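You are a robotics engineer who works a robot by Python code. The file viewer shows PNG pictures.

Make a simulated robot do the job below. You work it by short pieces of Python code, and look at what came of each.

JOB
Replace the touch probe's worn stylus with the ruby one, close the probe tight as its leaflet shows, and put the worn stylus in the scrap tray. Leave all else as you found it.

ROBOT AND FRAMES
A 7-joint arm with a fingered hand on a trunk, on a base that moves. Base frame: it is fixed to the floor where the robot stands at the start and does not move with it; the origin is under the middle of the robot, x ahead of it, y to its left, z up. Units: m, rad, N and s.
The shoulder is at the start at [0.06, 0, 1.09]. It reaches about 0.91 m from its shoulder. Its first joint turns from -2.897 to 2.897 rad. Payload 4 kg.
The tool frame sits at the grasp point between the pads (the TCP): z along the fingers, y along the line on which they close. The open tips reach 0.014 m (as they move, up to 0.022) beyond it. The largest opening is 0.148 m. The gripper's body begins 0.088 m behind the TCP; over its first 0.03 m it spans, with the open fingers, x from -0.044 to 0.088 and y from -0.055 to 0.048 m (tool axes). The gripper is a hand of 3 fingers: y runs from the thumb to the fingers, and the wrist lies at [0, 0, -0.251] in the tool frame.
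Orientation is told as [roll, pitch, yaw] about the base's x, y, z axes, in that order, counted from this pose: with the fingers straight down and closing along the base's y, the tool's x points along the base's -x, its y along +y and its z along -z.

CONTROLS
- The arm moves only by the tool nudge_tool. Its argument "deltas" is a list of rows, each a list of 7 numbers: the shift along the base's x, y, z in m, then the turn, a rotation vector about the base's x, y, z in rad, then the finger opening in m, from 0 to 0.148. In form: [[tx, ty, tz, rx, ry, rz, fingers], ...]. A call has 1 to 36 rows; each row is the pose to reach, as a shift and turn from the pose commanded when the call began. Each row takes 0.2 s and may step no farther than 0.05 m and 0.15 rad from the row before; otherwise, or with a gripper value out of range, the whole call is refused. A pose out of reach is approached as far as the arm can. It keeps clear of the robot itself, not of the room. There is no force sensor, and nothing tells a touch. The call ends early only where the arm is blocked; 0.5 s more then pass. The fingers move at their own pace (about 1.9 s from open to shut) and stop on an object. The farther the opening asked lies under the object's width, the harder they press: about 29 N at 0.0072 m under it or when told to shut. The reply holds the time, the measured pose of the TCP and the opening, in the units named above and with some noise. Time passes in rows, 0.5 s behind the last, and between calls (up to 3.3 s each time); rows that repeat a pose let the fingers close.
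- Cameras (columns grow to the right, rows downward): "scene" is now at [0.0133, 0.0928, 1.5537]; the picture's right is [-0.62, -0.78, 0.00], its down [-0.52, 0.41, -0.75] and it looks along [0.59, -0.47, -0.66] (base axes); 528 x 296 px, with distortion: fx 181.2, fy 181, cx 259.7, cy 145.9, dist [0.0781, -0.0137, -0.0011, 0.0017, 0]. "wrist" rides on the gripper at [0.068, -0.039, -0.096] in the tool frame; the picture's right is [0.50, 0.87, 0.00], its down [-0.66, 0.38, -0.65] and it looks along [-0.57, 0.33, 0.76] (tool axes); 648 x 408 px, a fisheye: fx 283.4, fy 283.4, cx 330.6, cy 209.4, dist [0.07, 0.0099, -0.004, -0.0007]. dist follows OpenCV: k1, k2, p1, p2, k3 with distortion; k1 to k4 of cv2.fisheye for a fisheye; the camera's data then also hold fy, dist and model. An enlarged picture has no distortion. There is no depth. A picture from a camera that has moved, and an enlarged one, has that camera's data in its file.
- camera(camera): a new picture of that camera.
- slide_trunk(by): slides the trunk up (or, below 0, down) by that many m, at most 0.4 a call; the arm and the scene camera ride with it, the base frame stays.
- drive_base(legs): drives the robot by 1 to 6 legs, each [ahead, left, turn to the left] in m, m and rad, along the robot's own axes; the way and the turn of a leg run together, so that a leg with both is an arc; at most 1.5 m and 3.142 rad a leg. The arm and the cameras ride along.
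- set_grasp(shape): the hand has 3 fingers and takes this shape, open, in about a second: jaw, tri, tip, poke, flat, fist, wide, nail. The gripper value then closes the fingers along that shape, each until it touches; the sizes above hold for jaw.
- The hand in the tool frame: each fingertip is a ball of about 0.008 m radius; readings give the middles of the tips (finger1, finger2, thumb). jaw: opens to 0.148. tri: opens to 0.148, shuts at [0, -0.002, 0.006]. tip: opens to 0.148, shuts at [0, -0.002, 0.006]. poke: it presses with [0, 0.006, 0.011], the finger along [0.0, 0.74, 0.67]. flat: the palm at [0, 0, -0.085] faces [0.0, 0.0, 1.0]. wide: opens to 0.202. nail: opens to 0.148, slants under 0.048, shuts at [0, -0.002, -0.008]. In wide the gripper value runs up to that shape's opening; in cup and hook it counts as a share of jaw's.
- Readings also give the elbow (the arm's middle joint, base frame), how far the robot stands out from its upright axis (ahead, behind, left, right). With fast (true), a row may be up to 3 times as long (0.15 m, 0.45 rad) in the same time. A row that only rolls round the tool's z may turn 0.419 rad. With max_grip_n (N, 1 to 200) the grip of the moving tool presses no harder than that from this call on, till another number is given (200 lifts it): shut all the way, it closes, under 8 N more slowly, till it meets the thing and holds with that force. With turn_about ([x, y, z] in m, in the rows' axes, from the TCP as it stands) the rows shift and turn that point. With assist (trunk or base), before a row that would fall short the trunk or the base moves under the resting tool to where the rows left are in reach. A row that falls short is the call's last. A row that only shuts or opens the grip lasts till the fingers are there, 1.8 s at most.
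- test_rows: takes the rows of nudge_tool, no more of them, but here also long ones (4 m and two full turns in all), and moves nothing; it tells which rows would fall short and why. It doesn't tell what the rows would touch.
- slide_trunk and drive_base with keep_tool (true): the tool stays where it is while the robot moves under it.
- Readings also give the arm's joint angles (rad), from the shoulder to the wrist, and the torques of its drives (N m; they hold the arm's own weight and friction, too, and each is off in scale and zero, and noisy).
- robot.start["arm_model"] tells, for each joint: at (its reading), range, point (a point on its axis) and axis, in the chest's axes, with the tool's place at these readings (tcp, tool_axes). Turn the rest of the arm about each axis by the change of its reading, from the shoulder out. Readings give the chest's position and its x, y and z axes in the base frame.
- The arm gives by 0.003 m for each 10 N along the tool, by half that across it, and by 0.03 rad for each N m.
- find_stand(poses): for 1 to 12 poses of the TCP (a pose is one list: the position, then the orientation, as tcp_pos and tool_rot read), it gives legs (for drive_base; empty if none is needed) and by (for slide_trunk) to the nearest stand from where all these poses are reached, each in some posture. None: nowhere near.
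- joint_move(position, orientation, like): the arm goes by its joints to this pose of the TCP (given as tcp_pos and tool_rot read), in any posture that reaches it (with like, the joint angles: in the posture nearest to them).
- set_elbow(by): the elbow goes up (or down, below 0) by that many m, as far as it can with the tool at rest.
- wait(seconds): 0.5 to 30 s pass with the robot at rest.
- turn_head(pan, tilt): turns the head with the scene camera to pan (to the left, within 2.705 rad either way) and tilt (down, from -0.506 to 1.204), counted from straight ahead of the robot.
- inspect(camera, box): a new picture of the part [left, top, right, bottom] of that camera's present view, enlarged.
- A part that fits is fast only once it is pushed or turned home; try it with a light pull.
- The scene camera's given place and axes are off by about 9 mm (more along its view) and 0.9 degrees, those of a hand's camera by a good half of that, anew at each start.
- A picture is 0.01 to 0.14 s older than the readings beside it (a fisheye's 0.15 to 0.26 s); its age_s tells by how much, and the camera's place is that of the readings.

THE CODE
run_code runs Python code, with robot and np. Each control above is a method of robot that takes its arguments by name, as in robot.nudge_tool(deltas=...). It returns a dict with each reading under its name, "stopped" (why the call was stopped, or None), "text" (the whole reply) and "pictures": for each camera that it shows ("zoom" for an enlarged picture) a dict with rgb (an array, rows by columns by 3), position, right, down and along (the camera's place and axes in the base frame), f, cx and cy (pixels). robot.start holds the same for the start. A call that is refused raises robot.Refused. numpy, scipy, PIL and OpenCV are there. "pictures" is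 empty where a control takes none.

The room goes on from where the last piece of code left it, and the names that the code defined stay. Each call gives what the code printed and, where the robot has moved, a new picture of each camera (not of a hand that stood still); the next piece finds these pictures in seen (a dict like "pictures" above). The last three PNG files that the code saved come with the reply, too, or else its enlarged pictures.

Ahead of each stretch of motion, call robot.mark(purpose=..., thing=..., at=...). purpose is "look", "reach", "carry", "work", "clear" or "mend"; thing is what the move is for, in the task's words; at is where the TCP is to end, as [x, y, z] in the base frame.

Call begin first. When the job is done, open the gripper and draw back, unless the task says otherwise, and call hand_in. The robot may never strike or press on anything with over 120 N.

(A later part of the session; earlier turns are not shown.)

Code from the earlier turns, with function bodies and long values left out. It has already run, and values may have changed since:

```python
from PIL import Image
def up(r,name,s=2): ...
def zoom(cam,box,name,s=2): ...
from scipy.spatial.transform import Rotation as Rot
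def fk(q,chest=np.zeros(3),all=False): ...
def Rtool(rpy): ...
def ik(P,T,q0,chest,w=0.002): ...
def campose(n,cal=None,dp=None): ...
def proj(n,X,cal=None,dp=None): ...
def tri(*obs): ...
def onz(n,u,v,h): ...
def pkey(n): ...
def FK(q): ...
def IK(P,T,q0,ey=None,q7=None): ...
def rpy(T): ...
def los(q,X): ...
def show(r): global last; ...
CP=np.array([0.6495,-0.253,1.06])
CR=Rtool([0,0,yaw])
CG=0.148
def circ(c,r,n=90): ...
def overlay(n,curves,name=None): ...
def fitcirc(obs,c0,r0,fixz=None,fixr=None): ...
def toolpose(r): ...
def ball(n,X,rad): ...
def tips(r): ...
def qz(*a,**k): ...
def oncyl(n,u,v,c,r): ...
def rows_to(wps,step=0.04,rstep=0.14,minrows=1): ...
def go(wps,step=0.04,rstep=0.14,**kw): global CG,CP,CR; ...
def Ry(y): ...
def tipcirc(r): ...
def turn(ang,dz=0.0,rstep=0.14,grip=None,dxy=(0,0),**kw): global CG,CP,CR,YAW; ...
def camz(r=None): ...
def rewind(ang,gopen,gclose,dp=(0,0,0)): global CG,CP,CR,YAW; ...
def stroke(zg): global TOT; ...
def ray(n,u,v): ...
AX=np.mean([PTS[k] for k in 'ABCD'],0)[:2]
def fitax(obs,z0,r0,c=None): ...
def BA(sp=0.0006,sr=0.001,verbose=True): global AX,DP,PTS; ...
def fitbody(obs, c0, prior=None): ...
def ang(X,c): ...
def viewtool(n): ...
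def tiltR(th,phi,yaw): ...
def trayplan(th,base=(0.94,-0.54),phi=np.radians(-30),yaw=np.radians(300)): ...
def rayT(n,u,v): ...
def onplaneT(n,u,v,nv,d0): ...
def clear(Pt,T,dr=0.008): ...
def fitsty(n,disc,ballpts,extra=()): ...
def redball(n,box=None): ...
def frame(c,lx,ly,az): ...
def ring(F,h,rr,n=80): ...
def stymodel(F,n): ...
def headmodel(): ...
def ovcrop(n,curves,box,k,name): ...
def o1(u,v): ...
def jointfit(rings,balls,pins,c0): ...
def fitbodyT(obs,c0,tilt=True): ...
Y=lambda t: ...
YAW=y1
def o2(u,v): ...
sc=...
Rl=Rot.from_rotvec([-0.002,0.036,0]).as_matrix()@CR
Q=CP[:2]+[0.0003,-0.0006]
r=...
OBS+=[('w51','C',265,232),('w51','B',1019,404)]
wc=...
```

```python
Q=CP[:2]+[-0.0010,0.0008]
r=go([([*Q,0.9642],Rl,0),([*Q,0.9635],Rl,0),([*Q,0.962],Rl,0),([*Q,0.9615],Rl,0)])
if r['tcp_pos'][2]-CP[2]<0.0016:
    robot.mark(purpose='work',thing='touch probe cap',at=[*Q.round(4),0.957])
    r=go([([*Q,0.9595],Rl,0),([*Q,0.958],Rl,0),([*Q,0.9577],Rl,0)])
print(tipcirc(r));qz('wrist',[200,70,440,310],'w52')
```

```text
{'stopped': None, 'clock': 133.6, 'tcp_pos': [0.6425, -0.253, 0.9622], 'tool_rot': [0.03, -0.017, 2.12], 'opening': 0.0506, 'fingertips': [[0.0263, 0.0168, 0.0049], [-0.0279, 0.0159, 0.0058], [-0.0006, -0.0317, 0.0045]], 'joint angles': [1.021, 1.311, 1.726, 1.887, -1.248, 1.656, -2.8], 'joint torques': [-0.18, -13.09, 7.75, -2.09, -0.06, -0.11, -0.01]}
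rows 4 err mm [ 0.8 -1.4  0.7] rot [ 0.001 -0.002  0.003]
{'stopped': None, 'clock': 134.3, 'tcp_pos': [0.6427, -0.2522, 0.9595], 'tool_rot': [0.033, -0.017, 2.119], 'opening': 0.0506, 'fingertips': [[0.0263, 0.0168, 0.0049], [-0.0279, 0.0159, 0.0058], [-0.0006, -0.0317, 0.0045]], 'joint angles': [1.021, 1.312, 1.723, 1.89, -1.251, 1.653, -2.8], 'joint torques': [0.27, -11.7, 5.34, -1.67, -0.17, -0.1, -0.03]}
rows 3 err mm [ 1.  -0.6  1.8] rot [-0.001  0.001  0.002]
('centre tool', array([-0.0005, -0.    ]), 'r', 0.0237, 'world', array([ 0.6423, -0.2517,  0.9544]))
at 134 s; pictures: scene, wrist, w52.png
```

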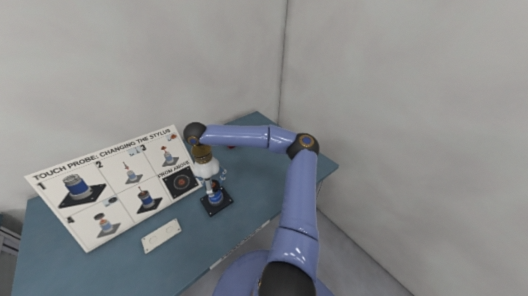

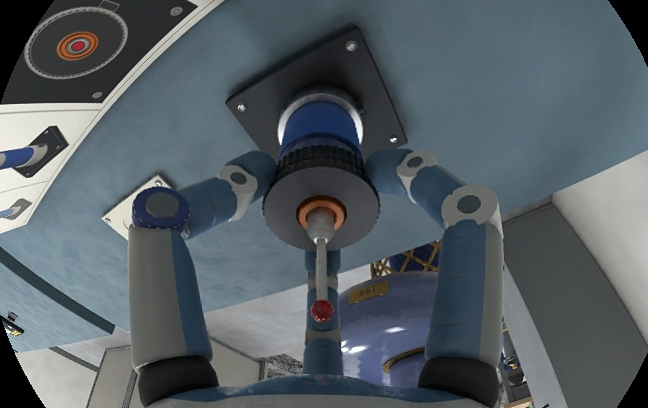

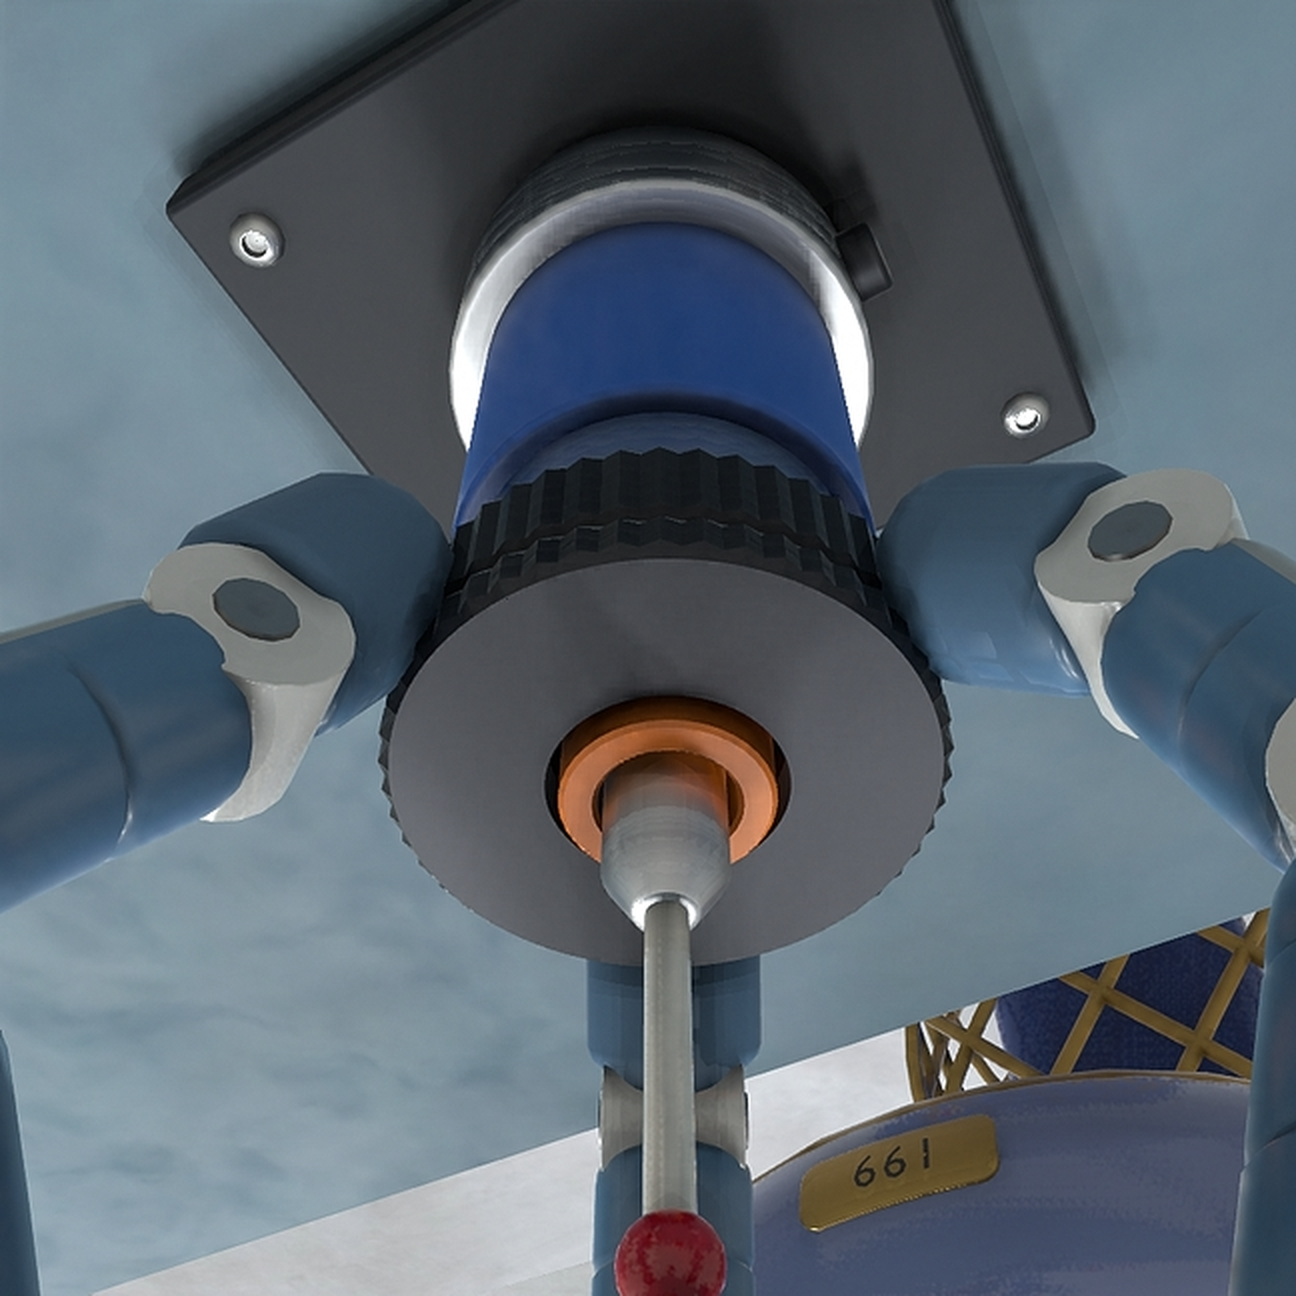

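```python
r=turn(-1.0,dz=-0.0001,rstep=0.14)
if not r['stopped'] and abs(r['joint torques'][6])<0.25:
    r=turn(-5.1,dz=-0.0007,rstep=0.27,fast=True)
TIN=8.40-YAW;print(TIN,tipcirc(r),[l for l in r['text'].split('\n') if 'allow' in l or 'elbow' in l]);qz('wrist',[200,70,440,310],'w53')
```

```text
{'stopped': None, 'clock': 136.3, 'tcp_pos': [0.642, -0.2525, 0.9597], 'tool_rot': [0.032, -0.017, 1.116], 'opening': 0.0506, 'fingertips': [[0.0277, 0.0156, 0.005], [-0.0268, 0.0164, 0.0047], [-0.0001, -0.0324, 0.0055]], 'joint angles': [1.058, 1.213, 1.655, 1.904, -1.171, 1.524, -1.843], 'joint torques': [-0.62, -11.53, 5.52, -1.05, 0.8, 0.04, -0.04]}
rows 8 err mm [ 0.3 -0.9  2.1] rot [ 0.     0.    -0.001] YAW 7.4
{'stopped': None, 'clock': 140.5, 'tcp_pos': [0.6424, -0.2523, 0.9581], 'tool_rot': [0.028, -0.017, 2.296], 'opening': 0.0506, 'fingertips': [[0.0277, 0.0156, 0.005], [-0.0278, 0.0159, 0.005], [-0.0005, -0.0307, 0.0053]], 'joint angles': [0.691, 0.489, 0.791, 1.899, -0.426, 0.962, 2.712], 'joint torques': [-0.61, -9.52, 1.96, -3.64, 0.31, 0.34, 0.02]}
rows 19 err mm [ 0.7 -0.7  1.2] rot [ 0.003 -0.003 -0.004] YAW 2.3000000000000007
6.1 ('centre tool', array([-0.0001,  0.0008]), 'r', 0.0235, 'world', array([ 0.6415, -0.2528,  0.953 ])) ['elbow: [0.3761, -0.3168, 1.3777]', "joints allow a turn about the tool's z of: [0.524, -6.283]"]
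at 141 s; pictures: scene, wrist, w53.png
```

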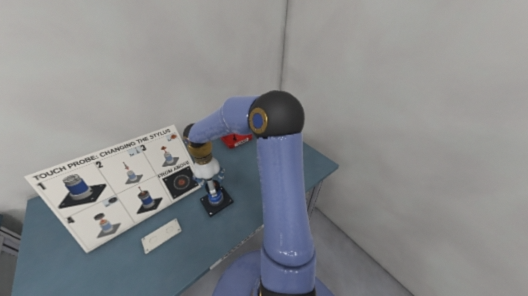

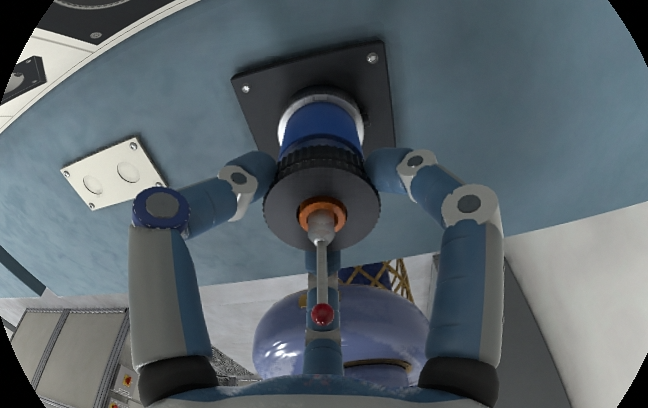

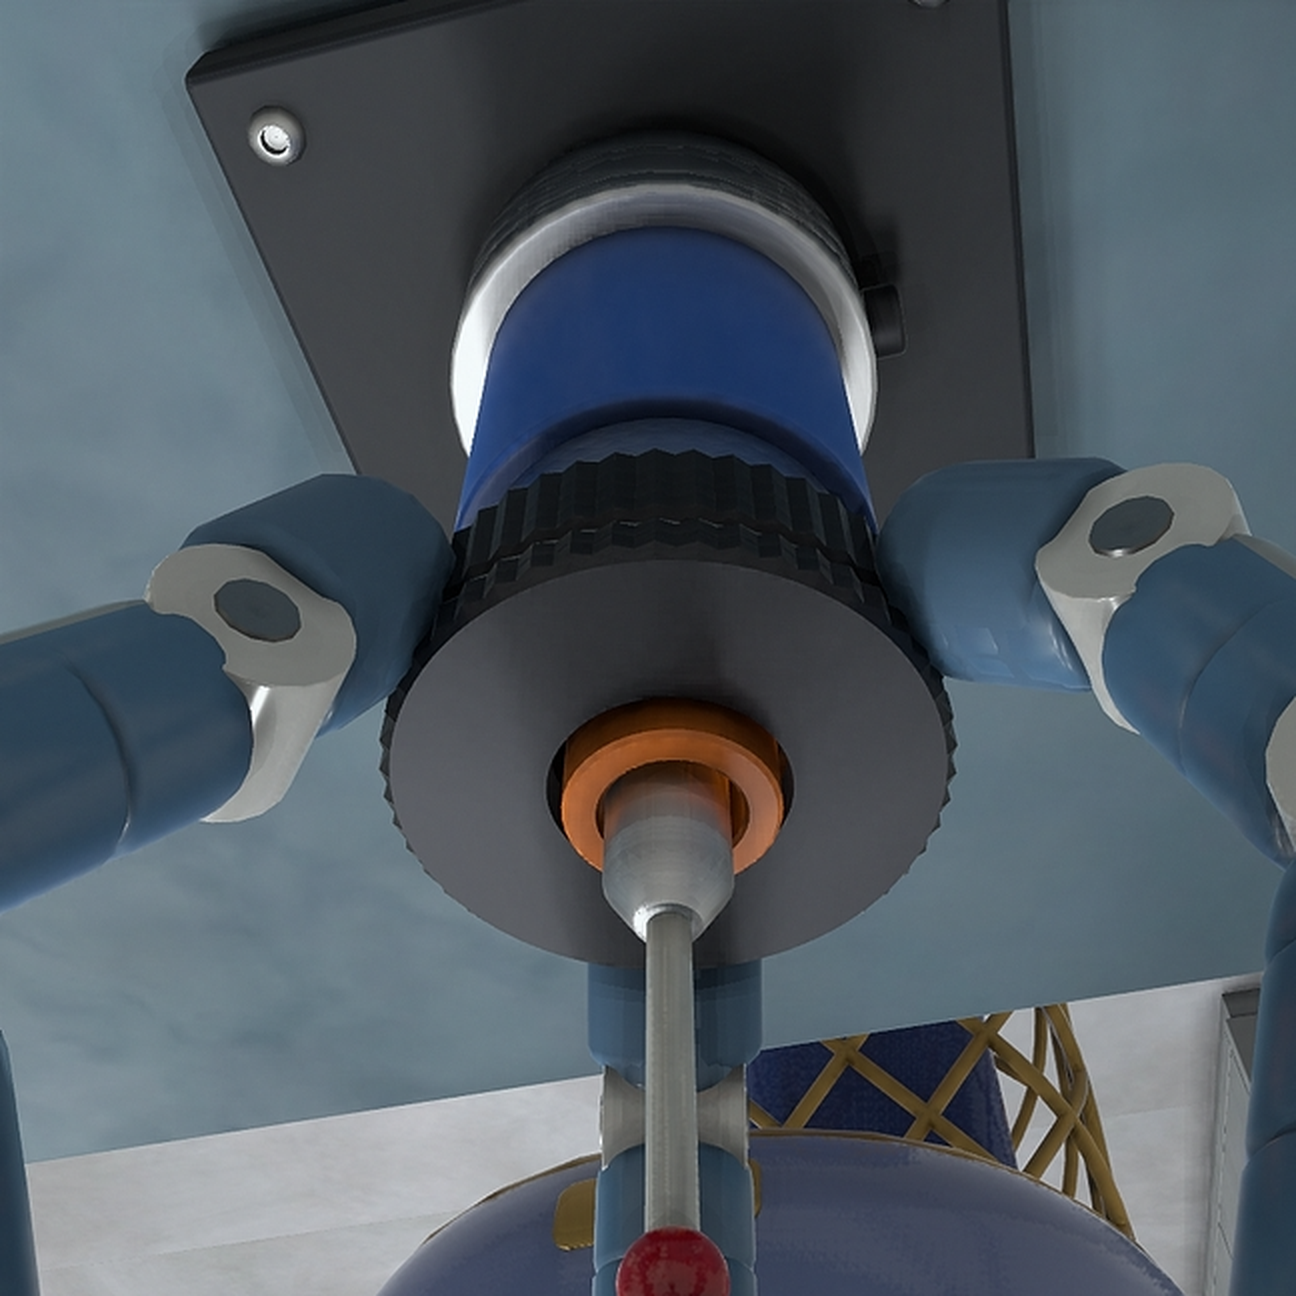

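```python
Q=np.array([0.6414,-0.2520])
r=go([(CP,CR,0.068),([*Q,0.957],Ry(YAW+0.1),0.068)]);YAW+=0.1
def wind(ang,dz=0.0,opened=False):
    global CP,CR,CG,YAW
    n=int(np.ceil(abs(ang)/0.41))
    rows=[] if opened else [[0,0,0,0,0,0,0.068]]
    if dz: rows+=[[0,0,dz,0,0,0.1,0.068]]
    rows+=[[0,0,dz,0,0,ang*i/n,0.068] for i in range(1,n+1)]+[[0,0,dz,0,0,ang,0.0]]
    r=robot.nudge_tool(deltas=rows)
    CP=CP+[0,0,dz];CR=Rot.from_rotvec([0,0,ang]).as_matrix()@CR;CG=0.0;YAW+=ang;show(r);return r
r=wind(6.0,opened=True)
r=turn(-6.1,dz=-0.001,rstep=0.3,fast=True);TIN+=6.1
qz('wrist',[200,70,440,310],'w54')
if abs(r['joint torques'][6])<0.2 and not r['stopped']:
    r=wind(6.1,dz=-0.0005)
    r=turn(-6.1,dz=-0.001,rstep=0.3,fast=True);TIN+=6.1
    qz('wrist',[200,70,440,310],'w55')
print(TIN)
```

```text
{'stopped': None, 'clock': 142.1, 'tcp_pos': [0.6397, -0.2527, 0.9569], 'tool_rot': [0.0, 0.006, 2.394], 'opening': 0.0681, 'fingertips': [[0.0363, 0.0213, 0.0058], [-0.0357, 0.0211, 0.0066], [0.0002, -0.0423, 0.0057]], 'joint angles': [0.75, 0.487, 0.853, 1.936, -0.461, 0.923, 2.641], 'joint torques': [-0.06, -11.24, 3.05, -5.63, 0.03, -0.17, -0.04]}
rows 2 err mm [-1.7 -0.7 -0.1] rot [-0.004 -0.004 -0.006]
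{'stopped': None, 'clock': 146.8, 'tcp_pos': [0.6413, -0.2529, 0.9559], 'tool_rot': [0.002, -0.003, 2.116], 'opening': 0.0485, 'fingertips': [[0.027, 0.0163, 0.007], [-0.028, 0.016, 0.0048], [-0.0007, -0.0322, 0.0067]], 'joint angles': [1.042, 1.325, 1.726, 1.929, -1.283, 1.627, -2.782], 'joint torques': [0.22, -13.21, 7.54, -2.18, 0.04, 0.22, -0.01]}
{'stopped': None, 'clock': 151.7, 'tcp_pos': [0.6417, -0.2523, 0.9539], 'tool_rot': [-0.002, 0.0, 2.299], 'opening': 0.0491, 'fingertips': [[0.0274, 0.0161, 0.0049], [-0.0279, 0.0161, 0.0052], [0.0, -0.0315, 0.0053]], 'joint angles': [0.73, 0.48, 0.822, 1.934, -0.44, 0.913, 2.719], 'joint torques': [-0.97, -12.84, 3.54, -6.02, 0.36, 0.26, 0.02]}
rows 21 err mm [ 0.3 -0.3 -2.1] rot [ 0.001 -0.001 -0.001] YAW 2.3000000000000007
{'stopped': None, 'clock': 157.8, 'tcp_pos': [0.6422, -0.251, 0.954], 'tool_rot': [-0.005, -0.002, 2.116], 'opening': 0.0515, 'fingertips': [[0.0288, 0.0171, 0.0046], [-0.0279, 0.0161, 0.0052], [0.0001, -0.0322, 0.0048]], 'joint angles': [1.042, 1.337, 1.731, 1.936, -1.295, 1.628, -2.772], 'joint torques': [0.51, -13.51, 8.07, -2.77, -0.02, 0.45, 0.0]}
{'stopped': None, 'clock': 162.5, 'tcp_pos': [0.6414, -0.2528, 0.9542], 'tool_rot': [-0.003, 0.001, 2.297], 'opening': 0.0517, 'fingertips': [[0.0275, 0.0169, 0.0053], [-0.0279, 0.0161, 0.0052], [0.0001, -0.0322, 0.0048]], 'joint angles': [0.733, 0.487, 0.829, 1.937, -0.452, 0.908, 2.731], 'joint torques': [1.17, -12.3, 1.64, -6.34, -0.62, 0.16, -0.01]}
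rows 21 err mm [ 0.  -0.8 -0.3] rot [ 0.001 -0.003 -0.003] YAW 2.3000000000000007
18.299999999999997
at 162 s; pictures: scene, wrist, w54.png, w55.png
```

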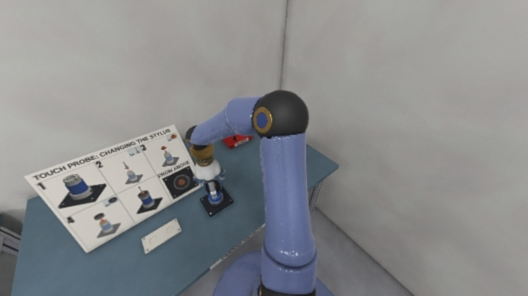

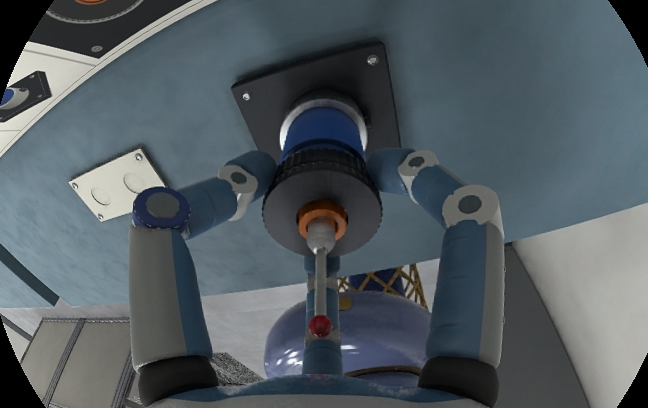

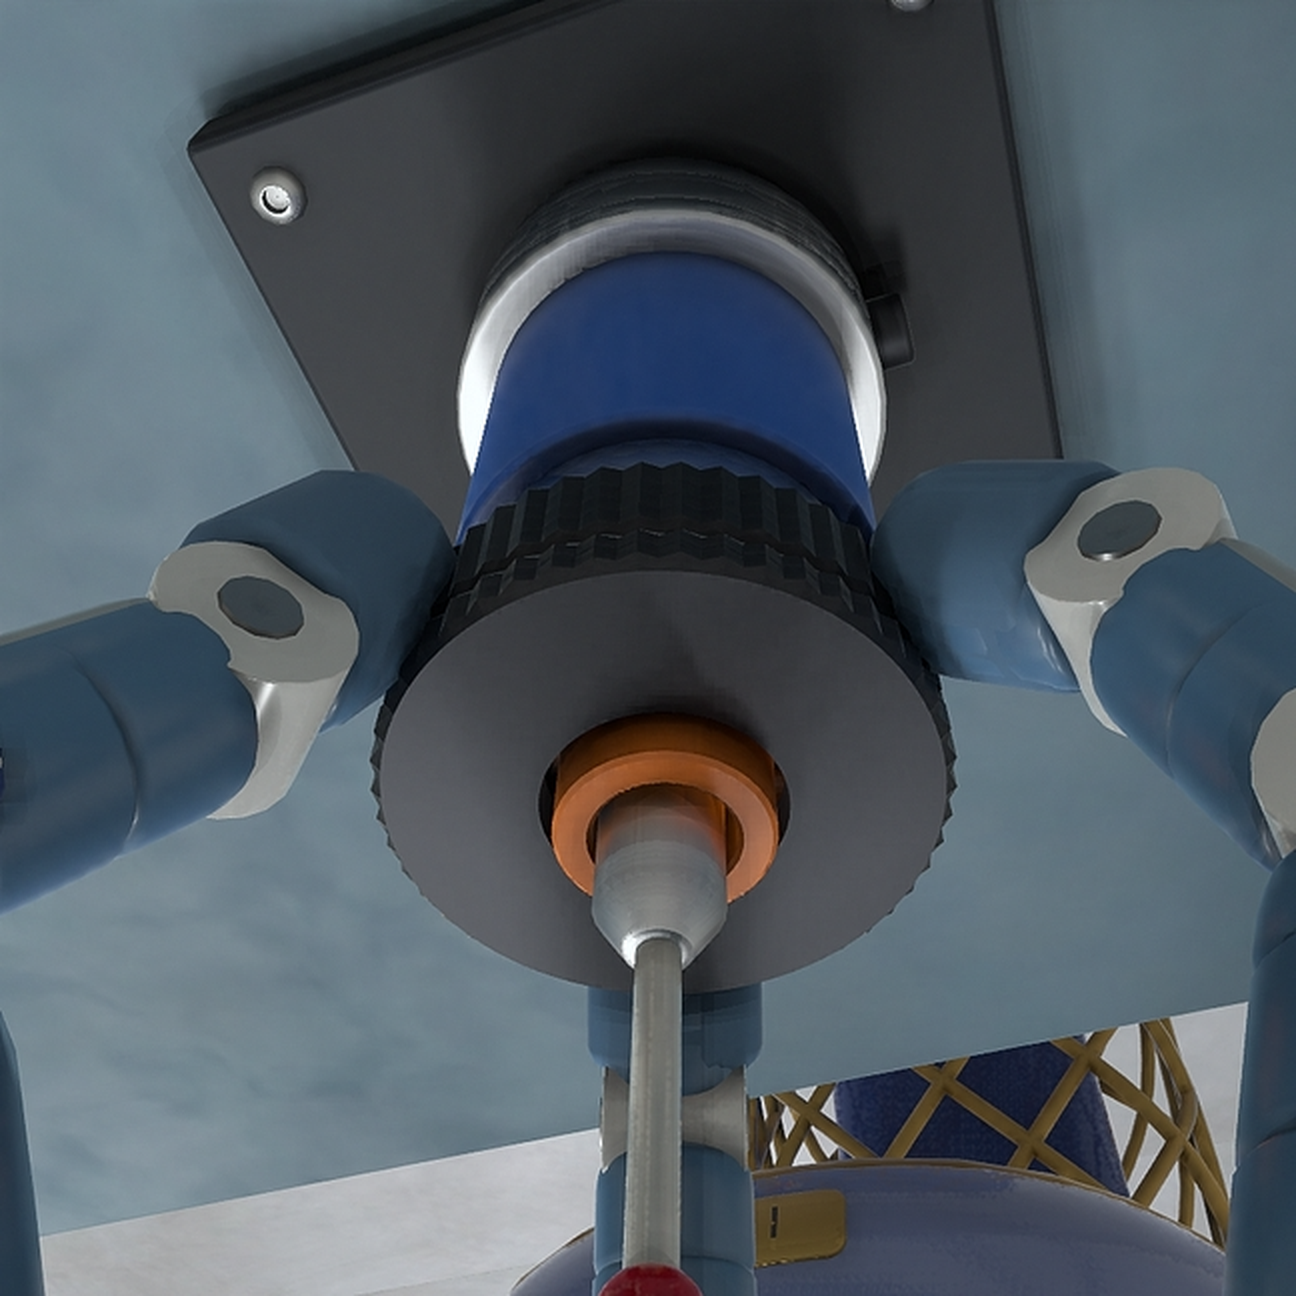

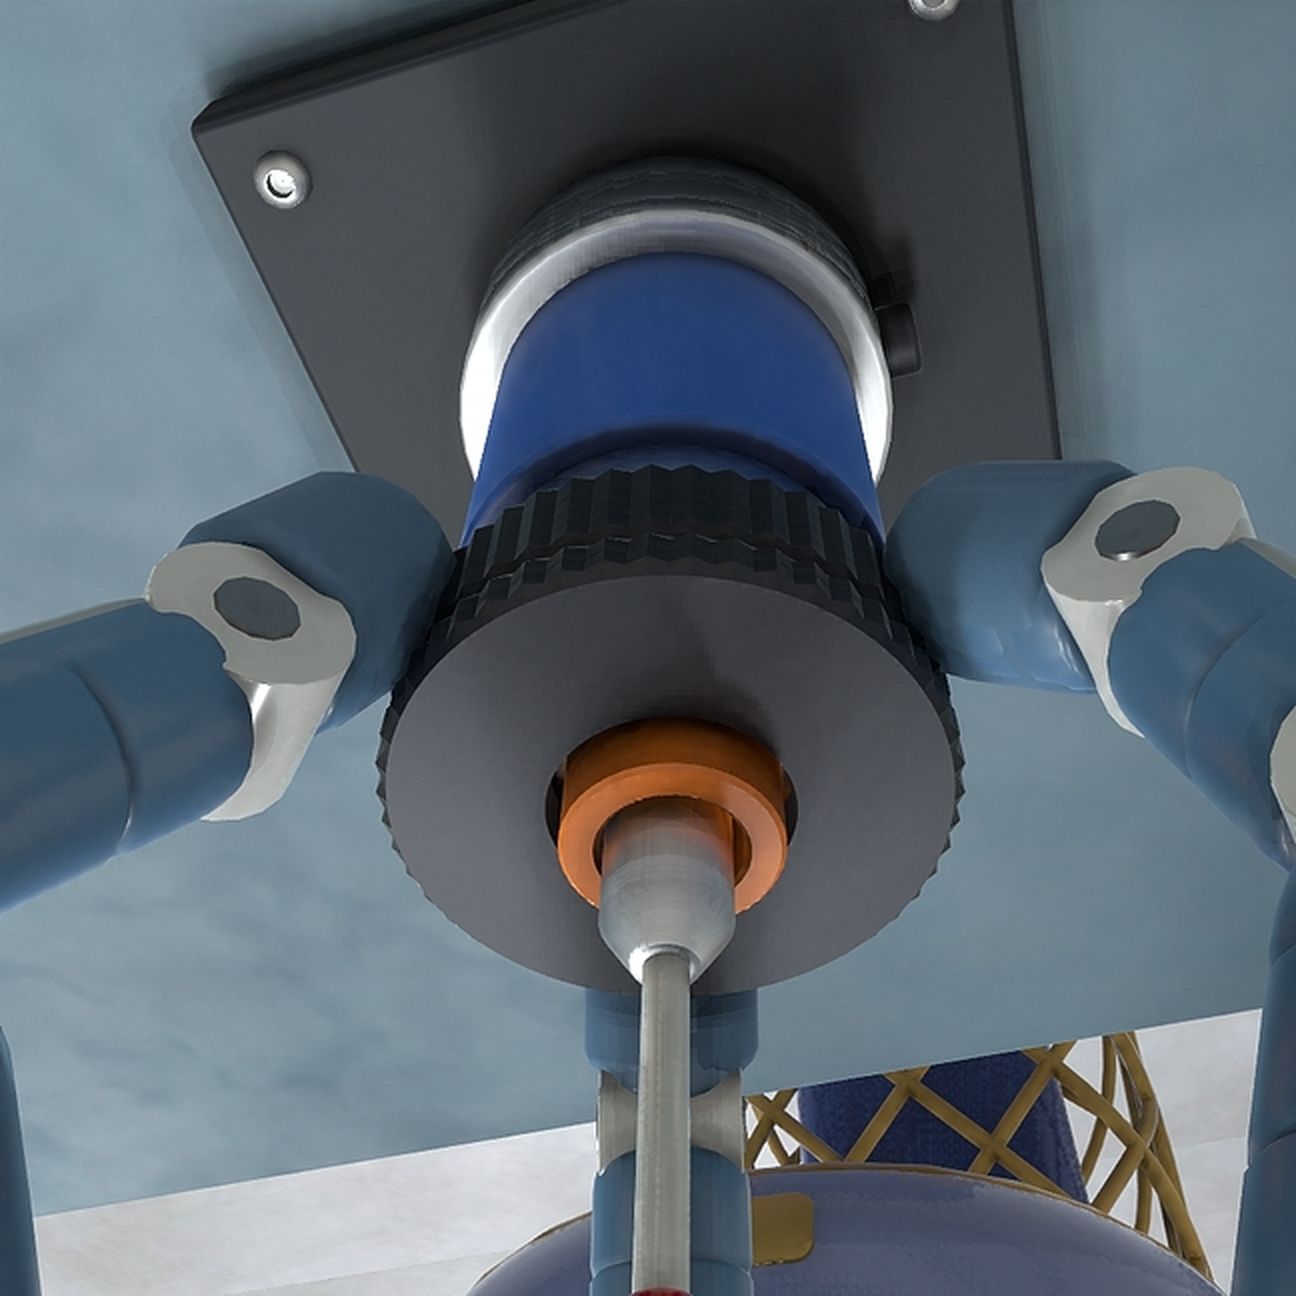

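```python
r=wind(6.1,dz=-0.0005)
r=turn(-5.0,dz=-0.0008,rstep=0.3,fast=True);TIN+=5.0
if abs(r['joint torques'][6])<0.15 and not r['stopped']:
    r=turn(-1.1,rstep=0.19);TIN+=1.1
print(TIN);qz('wrist',[200,70,440,310],'w56')
```

```text
{'stopped': None, 'clock': 169.2, 'tcp_pos': [0.6415, -0.2521, 0.9537], 'tool_rot': [0.0, -0.001, 2.117], 'opening': 0.0508, 'fingertips': [[0.027, 0.0175, 0.0053], [-0.0267, 0.0153, 0.0047], [0.0001, -0.0322, 0.0048]], 'joint angles': [1.04, 1.328, 1.73, 1.932, -1.288, 1.63, -2.773], 'joint torques': [-0.18, -14.91, 9.38, -3.2, -0.15, 0.05, -0.1]}
{'stopped': None, 'clock': 173.0, 'tcp_pos': [0.642, -0.2517, 0.9522], 'tool_rot': [-0.001, -0.004, -2.884], 'opening': 0.0508, 'fingertips': [[0.0277, 0.0163, 0.0049], [-0.0267, 0.0153, 0.0047], [0.0001, -0.0322, 0.0048]], 'joint angles': [0.899, 0.616, 1.084, 1.932, -0.653, 1.0, 1.796], 'joint torques': [-0.42, -11.86, 4.24, -6.3, 0.05, -0.1, 0.01]}
rows 17 err mm [ 0.6  0.3 -1. ] rot [-0.     0.004 -0.001] YAW 3.4000000000000004
{'stopped': None, 'clock': 175.2, 'tcp_pos': [0.6421, -0.2515, 0.9523], 'tool_rot': [0.002, 0.0, 2.298], 'opening': 0.0508, 'fingertips': [[0.0277, 0.0163, 0.0049], [-0.0267, 0.0153, 0.0047], [0.0001, -0.0322, 0.0048]], 'joint angles': [0.731, 0.49, 0.829, 1.934, -0.452, 0.916, 2.73], 'joint torques': [0.08, -13.12, 3.14, -7.02, -0.21, -0.12, -0.01]}
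rows 6 err mm [ 0.7  0.5 -0.9] rot [-0.001  0.001 -0.002] YAW 2.3000000000000003
24.4
at 175 s; pictures: scene, wrist, w56.png
```

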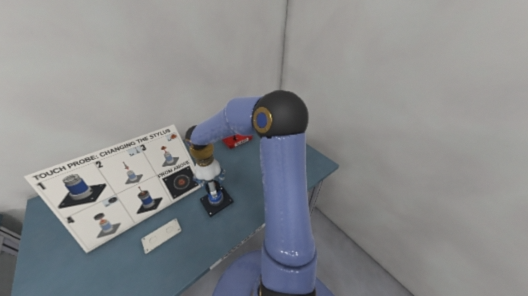

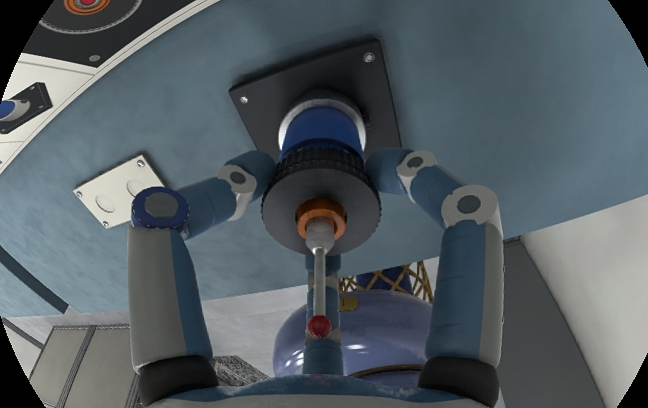

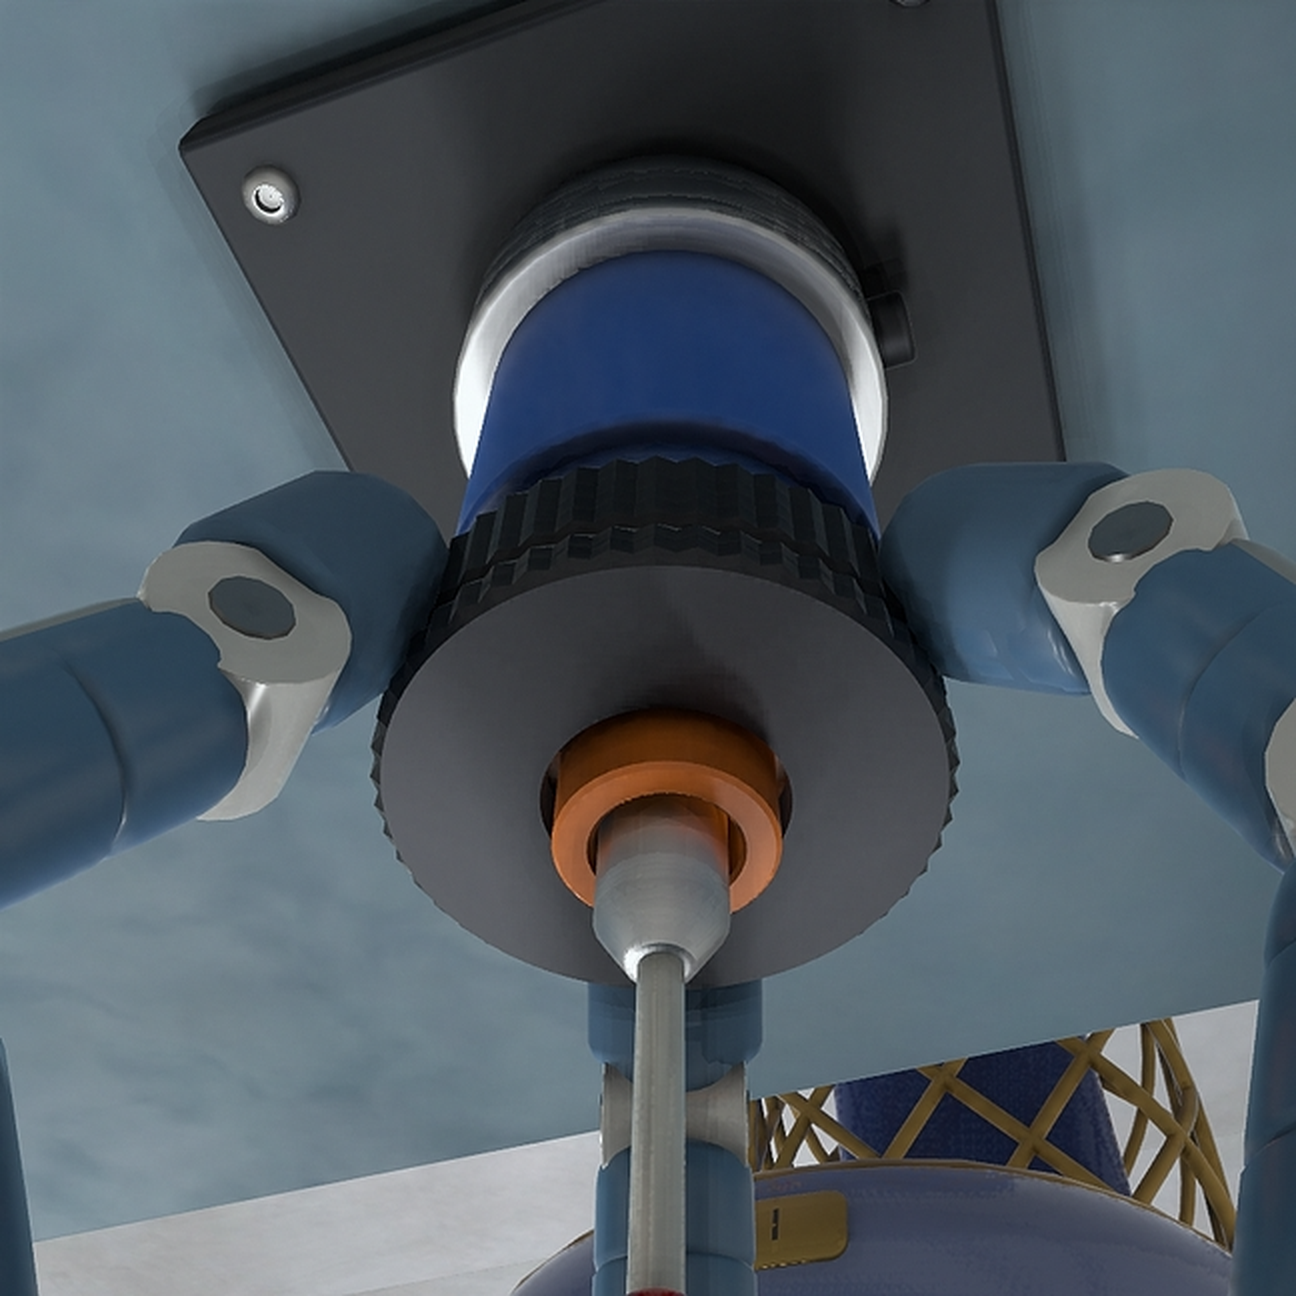

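```python
r=wind(5.0,dz=0.0)
tot=0
while tot<4.9:
    r=turn(-0.5,rstep=0.17);TIN+=0.5;tot+=0.5
    if abs(r['joint torques'][6])>0.15 or r['stopped']:break
print(TIN);qz('wrist',[200,70,440,310],'w57')
```

```text
{'stopped': None, 'clock': 180.5, 'tcp_pos': [0.6432, -0.2525, 0.9541], 'tool_rot': [0.001, 0.0, 1.014], 'opening': 0.0494, 'fingertips': [[0.0278, 0.0158, 0.0054], [-0.0261, 0.0169, 0.0054], [-0.0005, -0.0315, 0.0063]], 'joint angles': [1.054, 1.222, 1.655, 1.929, -1.213, 1.525, -1.71], 'joint torques': [-0.57, -12.85, 7.57, -2.23, 0.49, 0.07, 0.02]}
{'stopped': None, 'clock': 182.1, 'tcp_pos': [0.643, -0.2529, 0.9538], 'tool_rot': [0.0, -0.001, 0.514], 'opening': 0.0497, 'fingertips': [[0.0278, 0.0158, 0.0054], [-0.0272, 0.0156, 0.0046], [-0.0002, -0.0309, 0.0053]], 'joint angles': [1.059, 1.157, 1.606, 1.932, -1.171, 1.457, -1.236], 'joint torques': [-0.42, -12.51, 7.19, -1.92, 0.51, -0.1, 0.05]}
rows 3 err mm [ 1.6 -0.9  0.6] rot [ 0.    -0.001 -0.003] YAW 6.800000000000001
{'stopped': None, 'clock': 183.1, 'tcp_pos': [0.6411, -0.2526, 0.9524], 'tool_rot': [-0.001, -0.001, 0.019], 'opening': 0.0497, 'fingertips': [[0.0278, 0.0158, 0.0054], [-0.0279, 0.0157, 0.0051], [-0.0002, -0.0309, 0.0053]], 'joint angles': [1.061, 1.094, 1.562, 1.934, -1.126, 1.4, -0.764], 'joint torques': [-0.44, -12.17, 6.91, -3.38, 0.25, -0.29, 0.01]}
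rows 3 err mm [-0.3 -0.6 -0.8] rot [-0.001 -0.001  0.002] YAW 6.300000000000001
{'stopped': None, 'clock': 184.0, 'tcp_pos': [0.6409, -0.2526, 0.9522], 'tool_rot': [-0.005, -0.007, -0.481], 'opening': 0.0498, 'fingertips': [[0.0294, 0.0156, 0.0054], [-0.0267, 0.017, 0.0049], [-0.0002, -0.0309, 0.0053]], 'joint angles': [1.056, 1.012, 1.503, 1.937, -1.066, 1.326, -0.298], 'joint torques': [-1.4, -11.39, 7.23, -3.0, 1.04, -0.49, 0.27]}
rows 3 err mm [-0.5 -0.6 -1. ] rot [-0.008 -0.004  0.002] YAW 5.800000000000001
25.9
at 184 s; pictures: scene, wrist, w57.png
```

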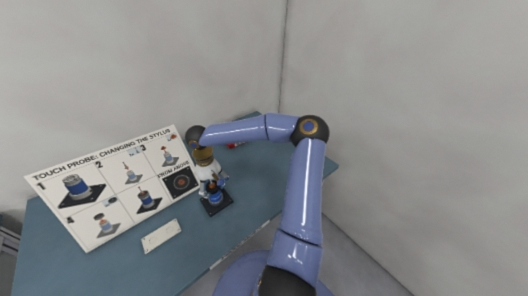

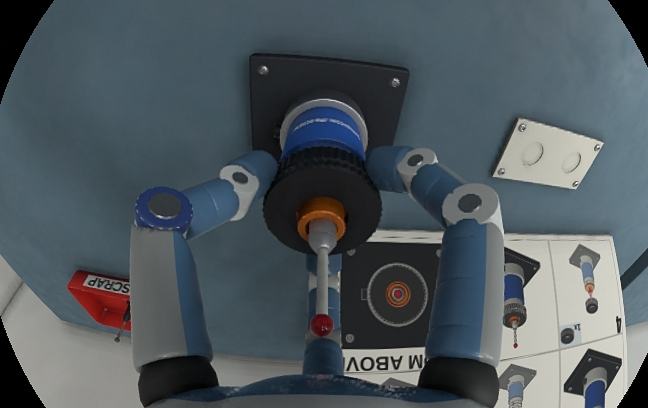

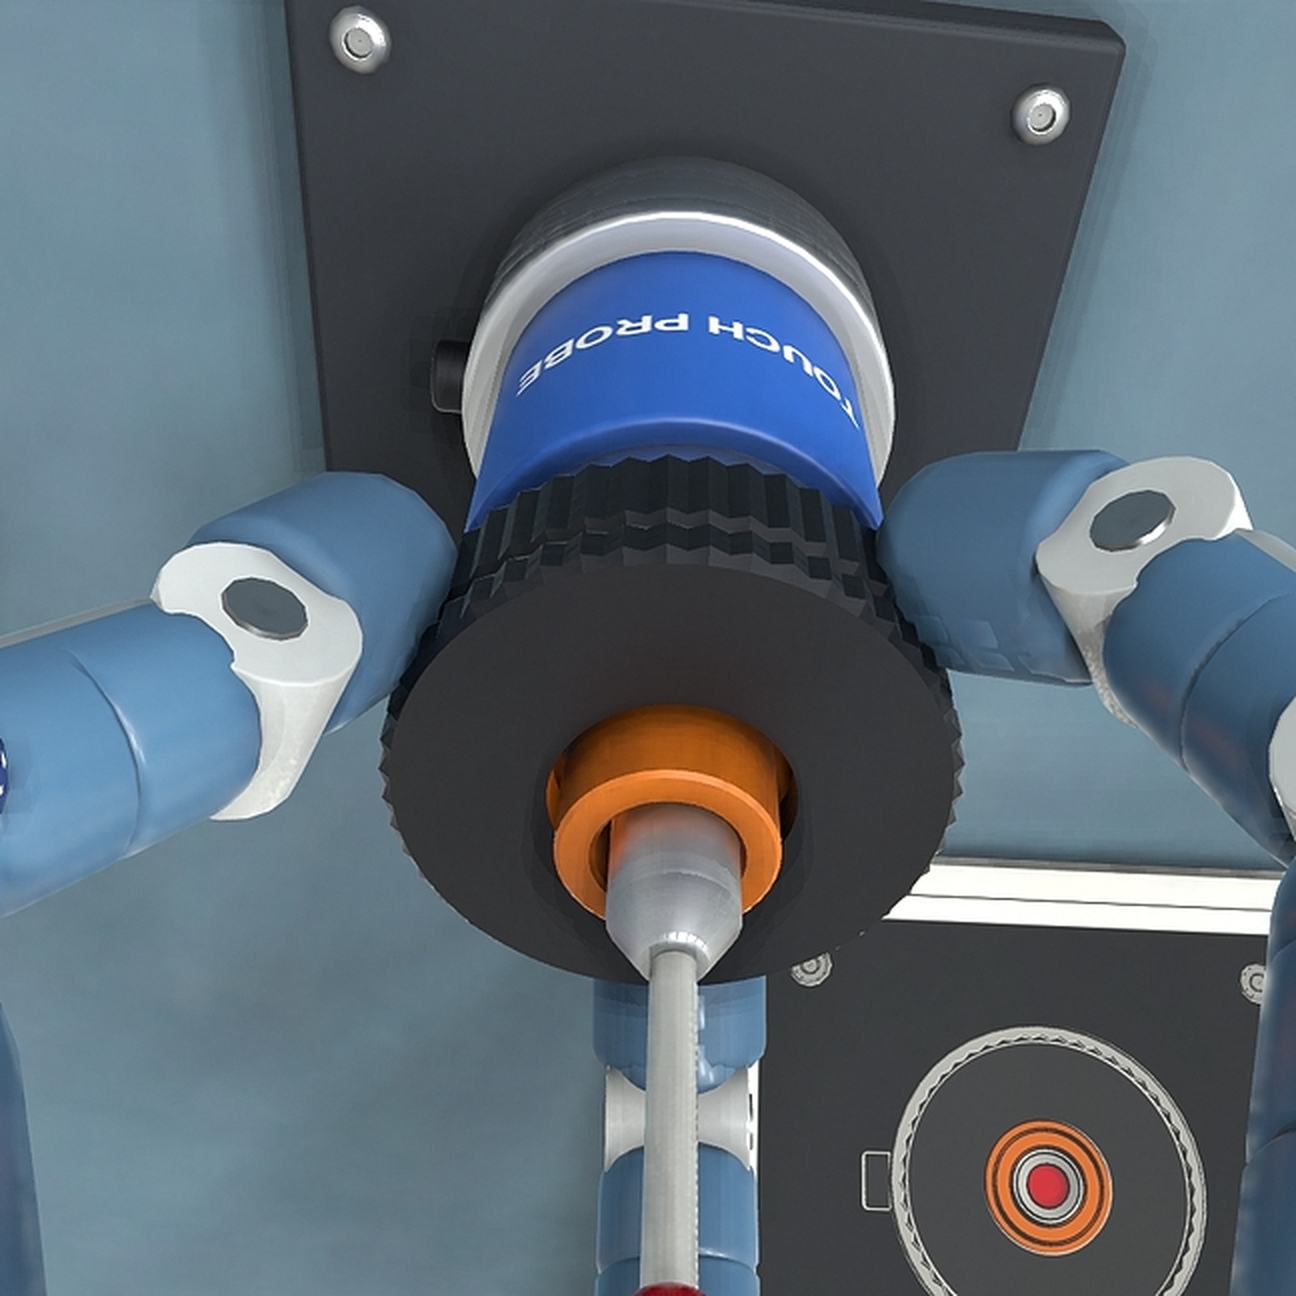

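```python
qz('wrist',[268,125,376,233],'k0',1)
ims=[Image.open('k0.png').crop((0,80,648,280))]
for i in range(3):
    r=turn(-0.13,rstep=0.07);TIN+=0.13
    qz('wrist',[268,125,376,233],'k1',1);ims.append(Image.open('k1.png').crop((0,80,648,280)))
    if r['joint torques'][6]>0.9 or r['stopped']:break
W=Image.new('RGB',(648,200*len(ims)));[W.paste(m,(0,200*k)) for k,m in enumerate(ims)]
Image.fromarray((255*(np.array(W)/255.)**0.55).astype(np.uint8)).resize((1296,400*len(ims))).save('knurl.png');print(TIN)
```

```text
{'stopped': None, 'clock': 184.8, 'tcp_pos': [0.6408, -0.2528, 0.9522], 'tool_rot': [-0.001, -0.002, -0.607], 'opening': 0.0497, 'fingertips': [[0.0294, 0.0156, 0.0054], [-0.0267, 0.017, 0.0049], [-0.0002, -0.0309, 0.0053]], 'joint angles': [1.056, 1.005, 1.492, 1.936, -1.056, 1.318, -0.183], 'joint torques': [-0.73, -11.42, 6.63, -2.13, 1.08, -0.19, 0.37]}
rows 2 err mm [-0.6 -0.8 -1. ] rot [-0.002 -0.001  0.006] YAW 5.670000000000001
{'stopped': None, 'clock': 185.5, 'tcp_pos': [0.6409, -0.2527, 0.9522], 'tool_rot': [-0.003, -0.005, -0.727], 'opening': 0.0498, 'fingertips': [[0.0294, 0.0156, 0.0054], [-0.0267, 0.017, 0.0049], [-0.0002, -0.0309, 0.0053]], 'joint angles': [1.051, 0.979, 1.471, 1.936, -1.038, 1.295, -0.072], 'joint torques': [-1.24, -11.29, 6.93, -3.22, 0.98, -0.56, 0.45]}
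rows 2 err mm [-0.5 -0.7 -1. ] rot [-0.006 -0.002  0.016] YAW 5.540000000000001
{'stopped': None, 'clock': 186.3, 'tcp_pos': [0.641, -0.2527, 0.9524], 'tool_rot': [-0.001, -0.002, -0.859], 'opening': 0.0498, 'fingertips': [[0.0294, 0.0156, 0.0054], [-0.0267, 0.017, 0.0049], [-0.0002, -0.0309, 0.0053]], 'joint angles': [1.051, 0.965, 1.466, 1.936, -1.025, 1.286, 0.051], 'joint torques': [-0.91, -11.63, 7.98, -4.23, 0.81, -0.65, 0.64]}
rows 2 err mm [-0.4 -0.7 -0.8] rot [-0.002 -0.001  0.014] YAW 5.410000000000001
26.289999999999996
at 186 s; pictures: scene, wrist, k0.png, k1.png, knurl.png
```

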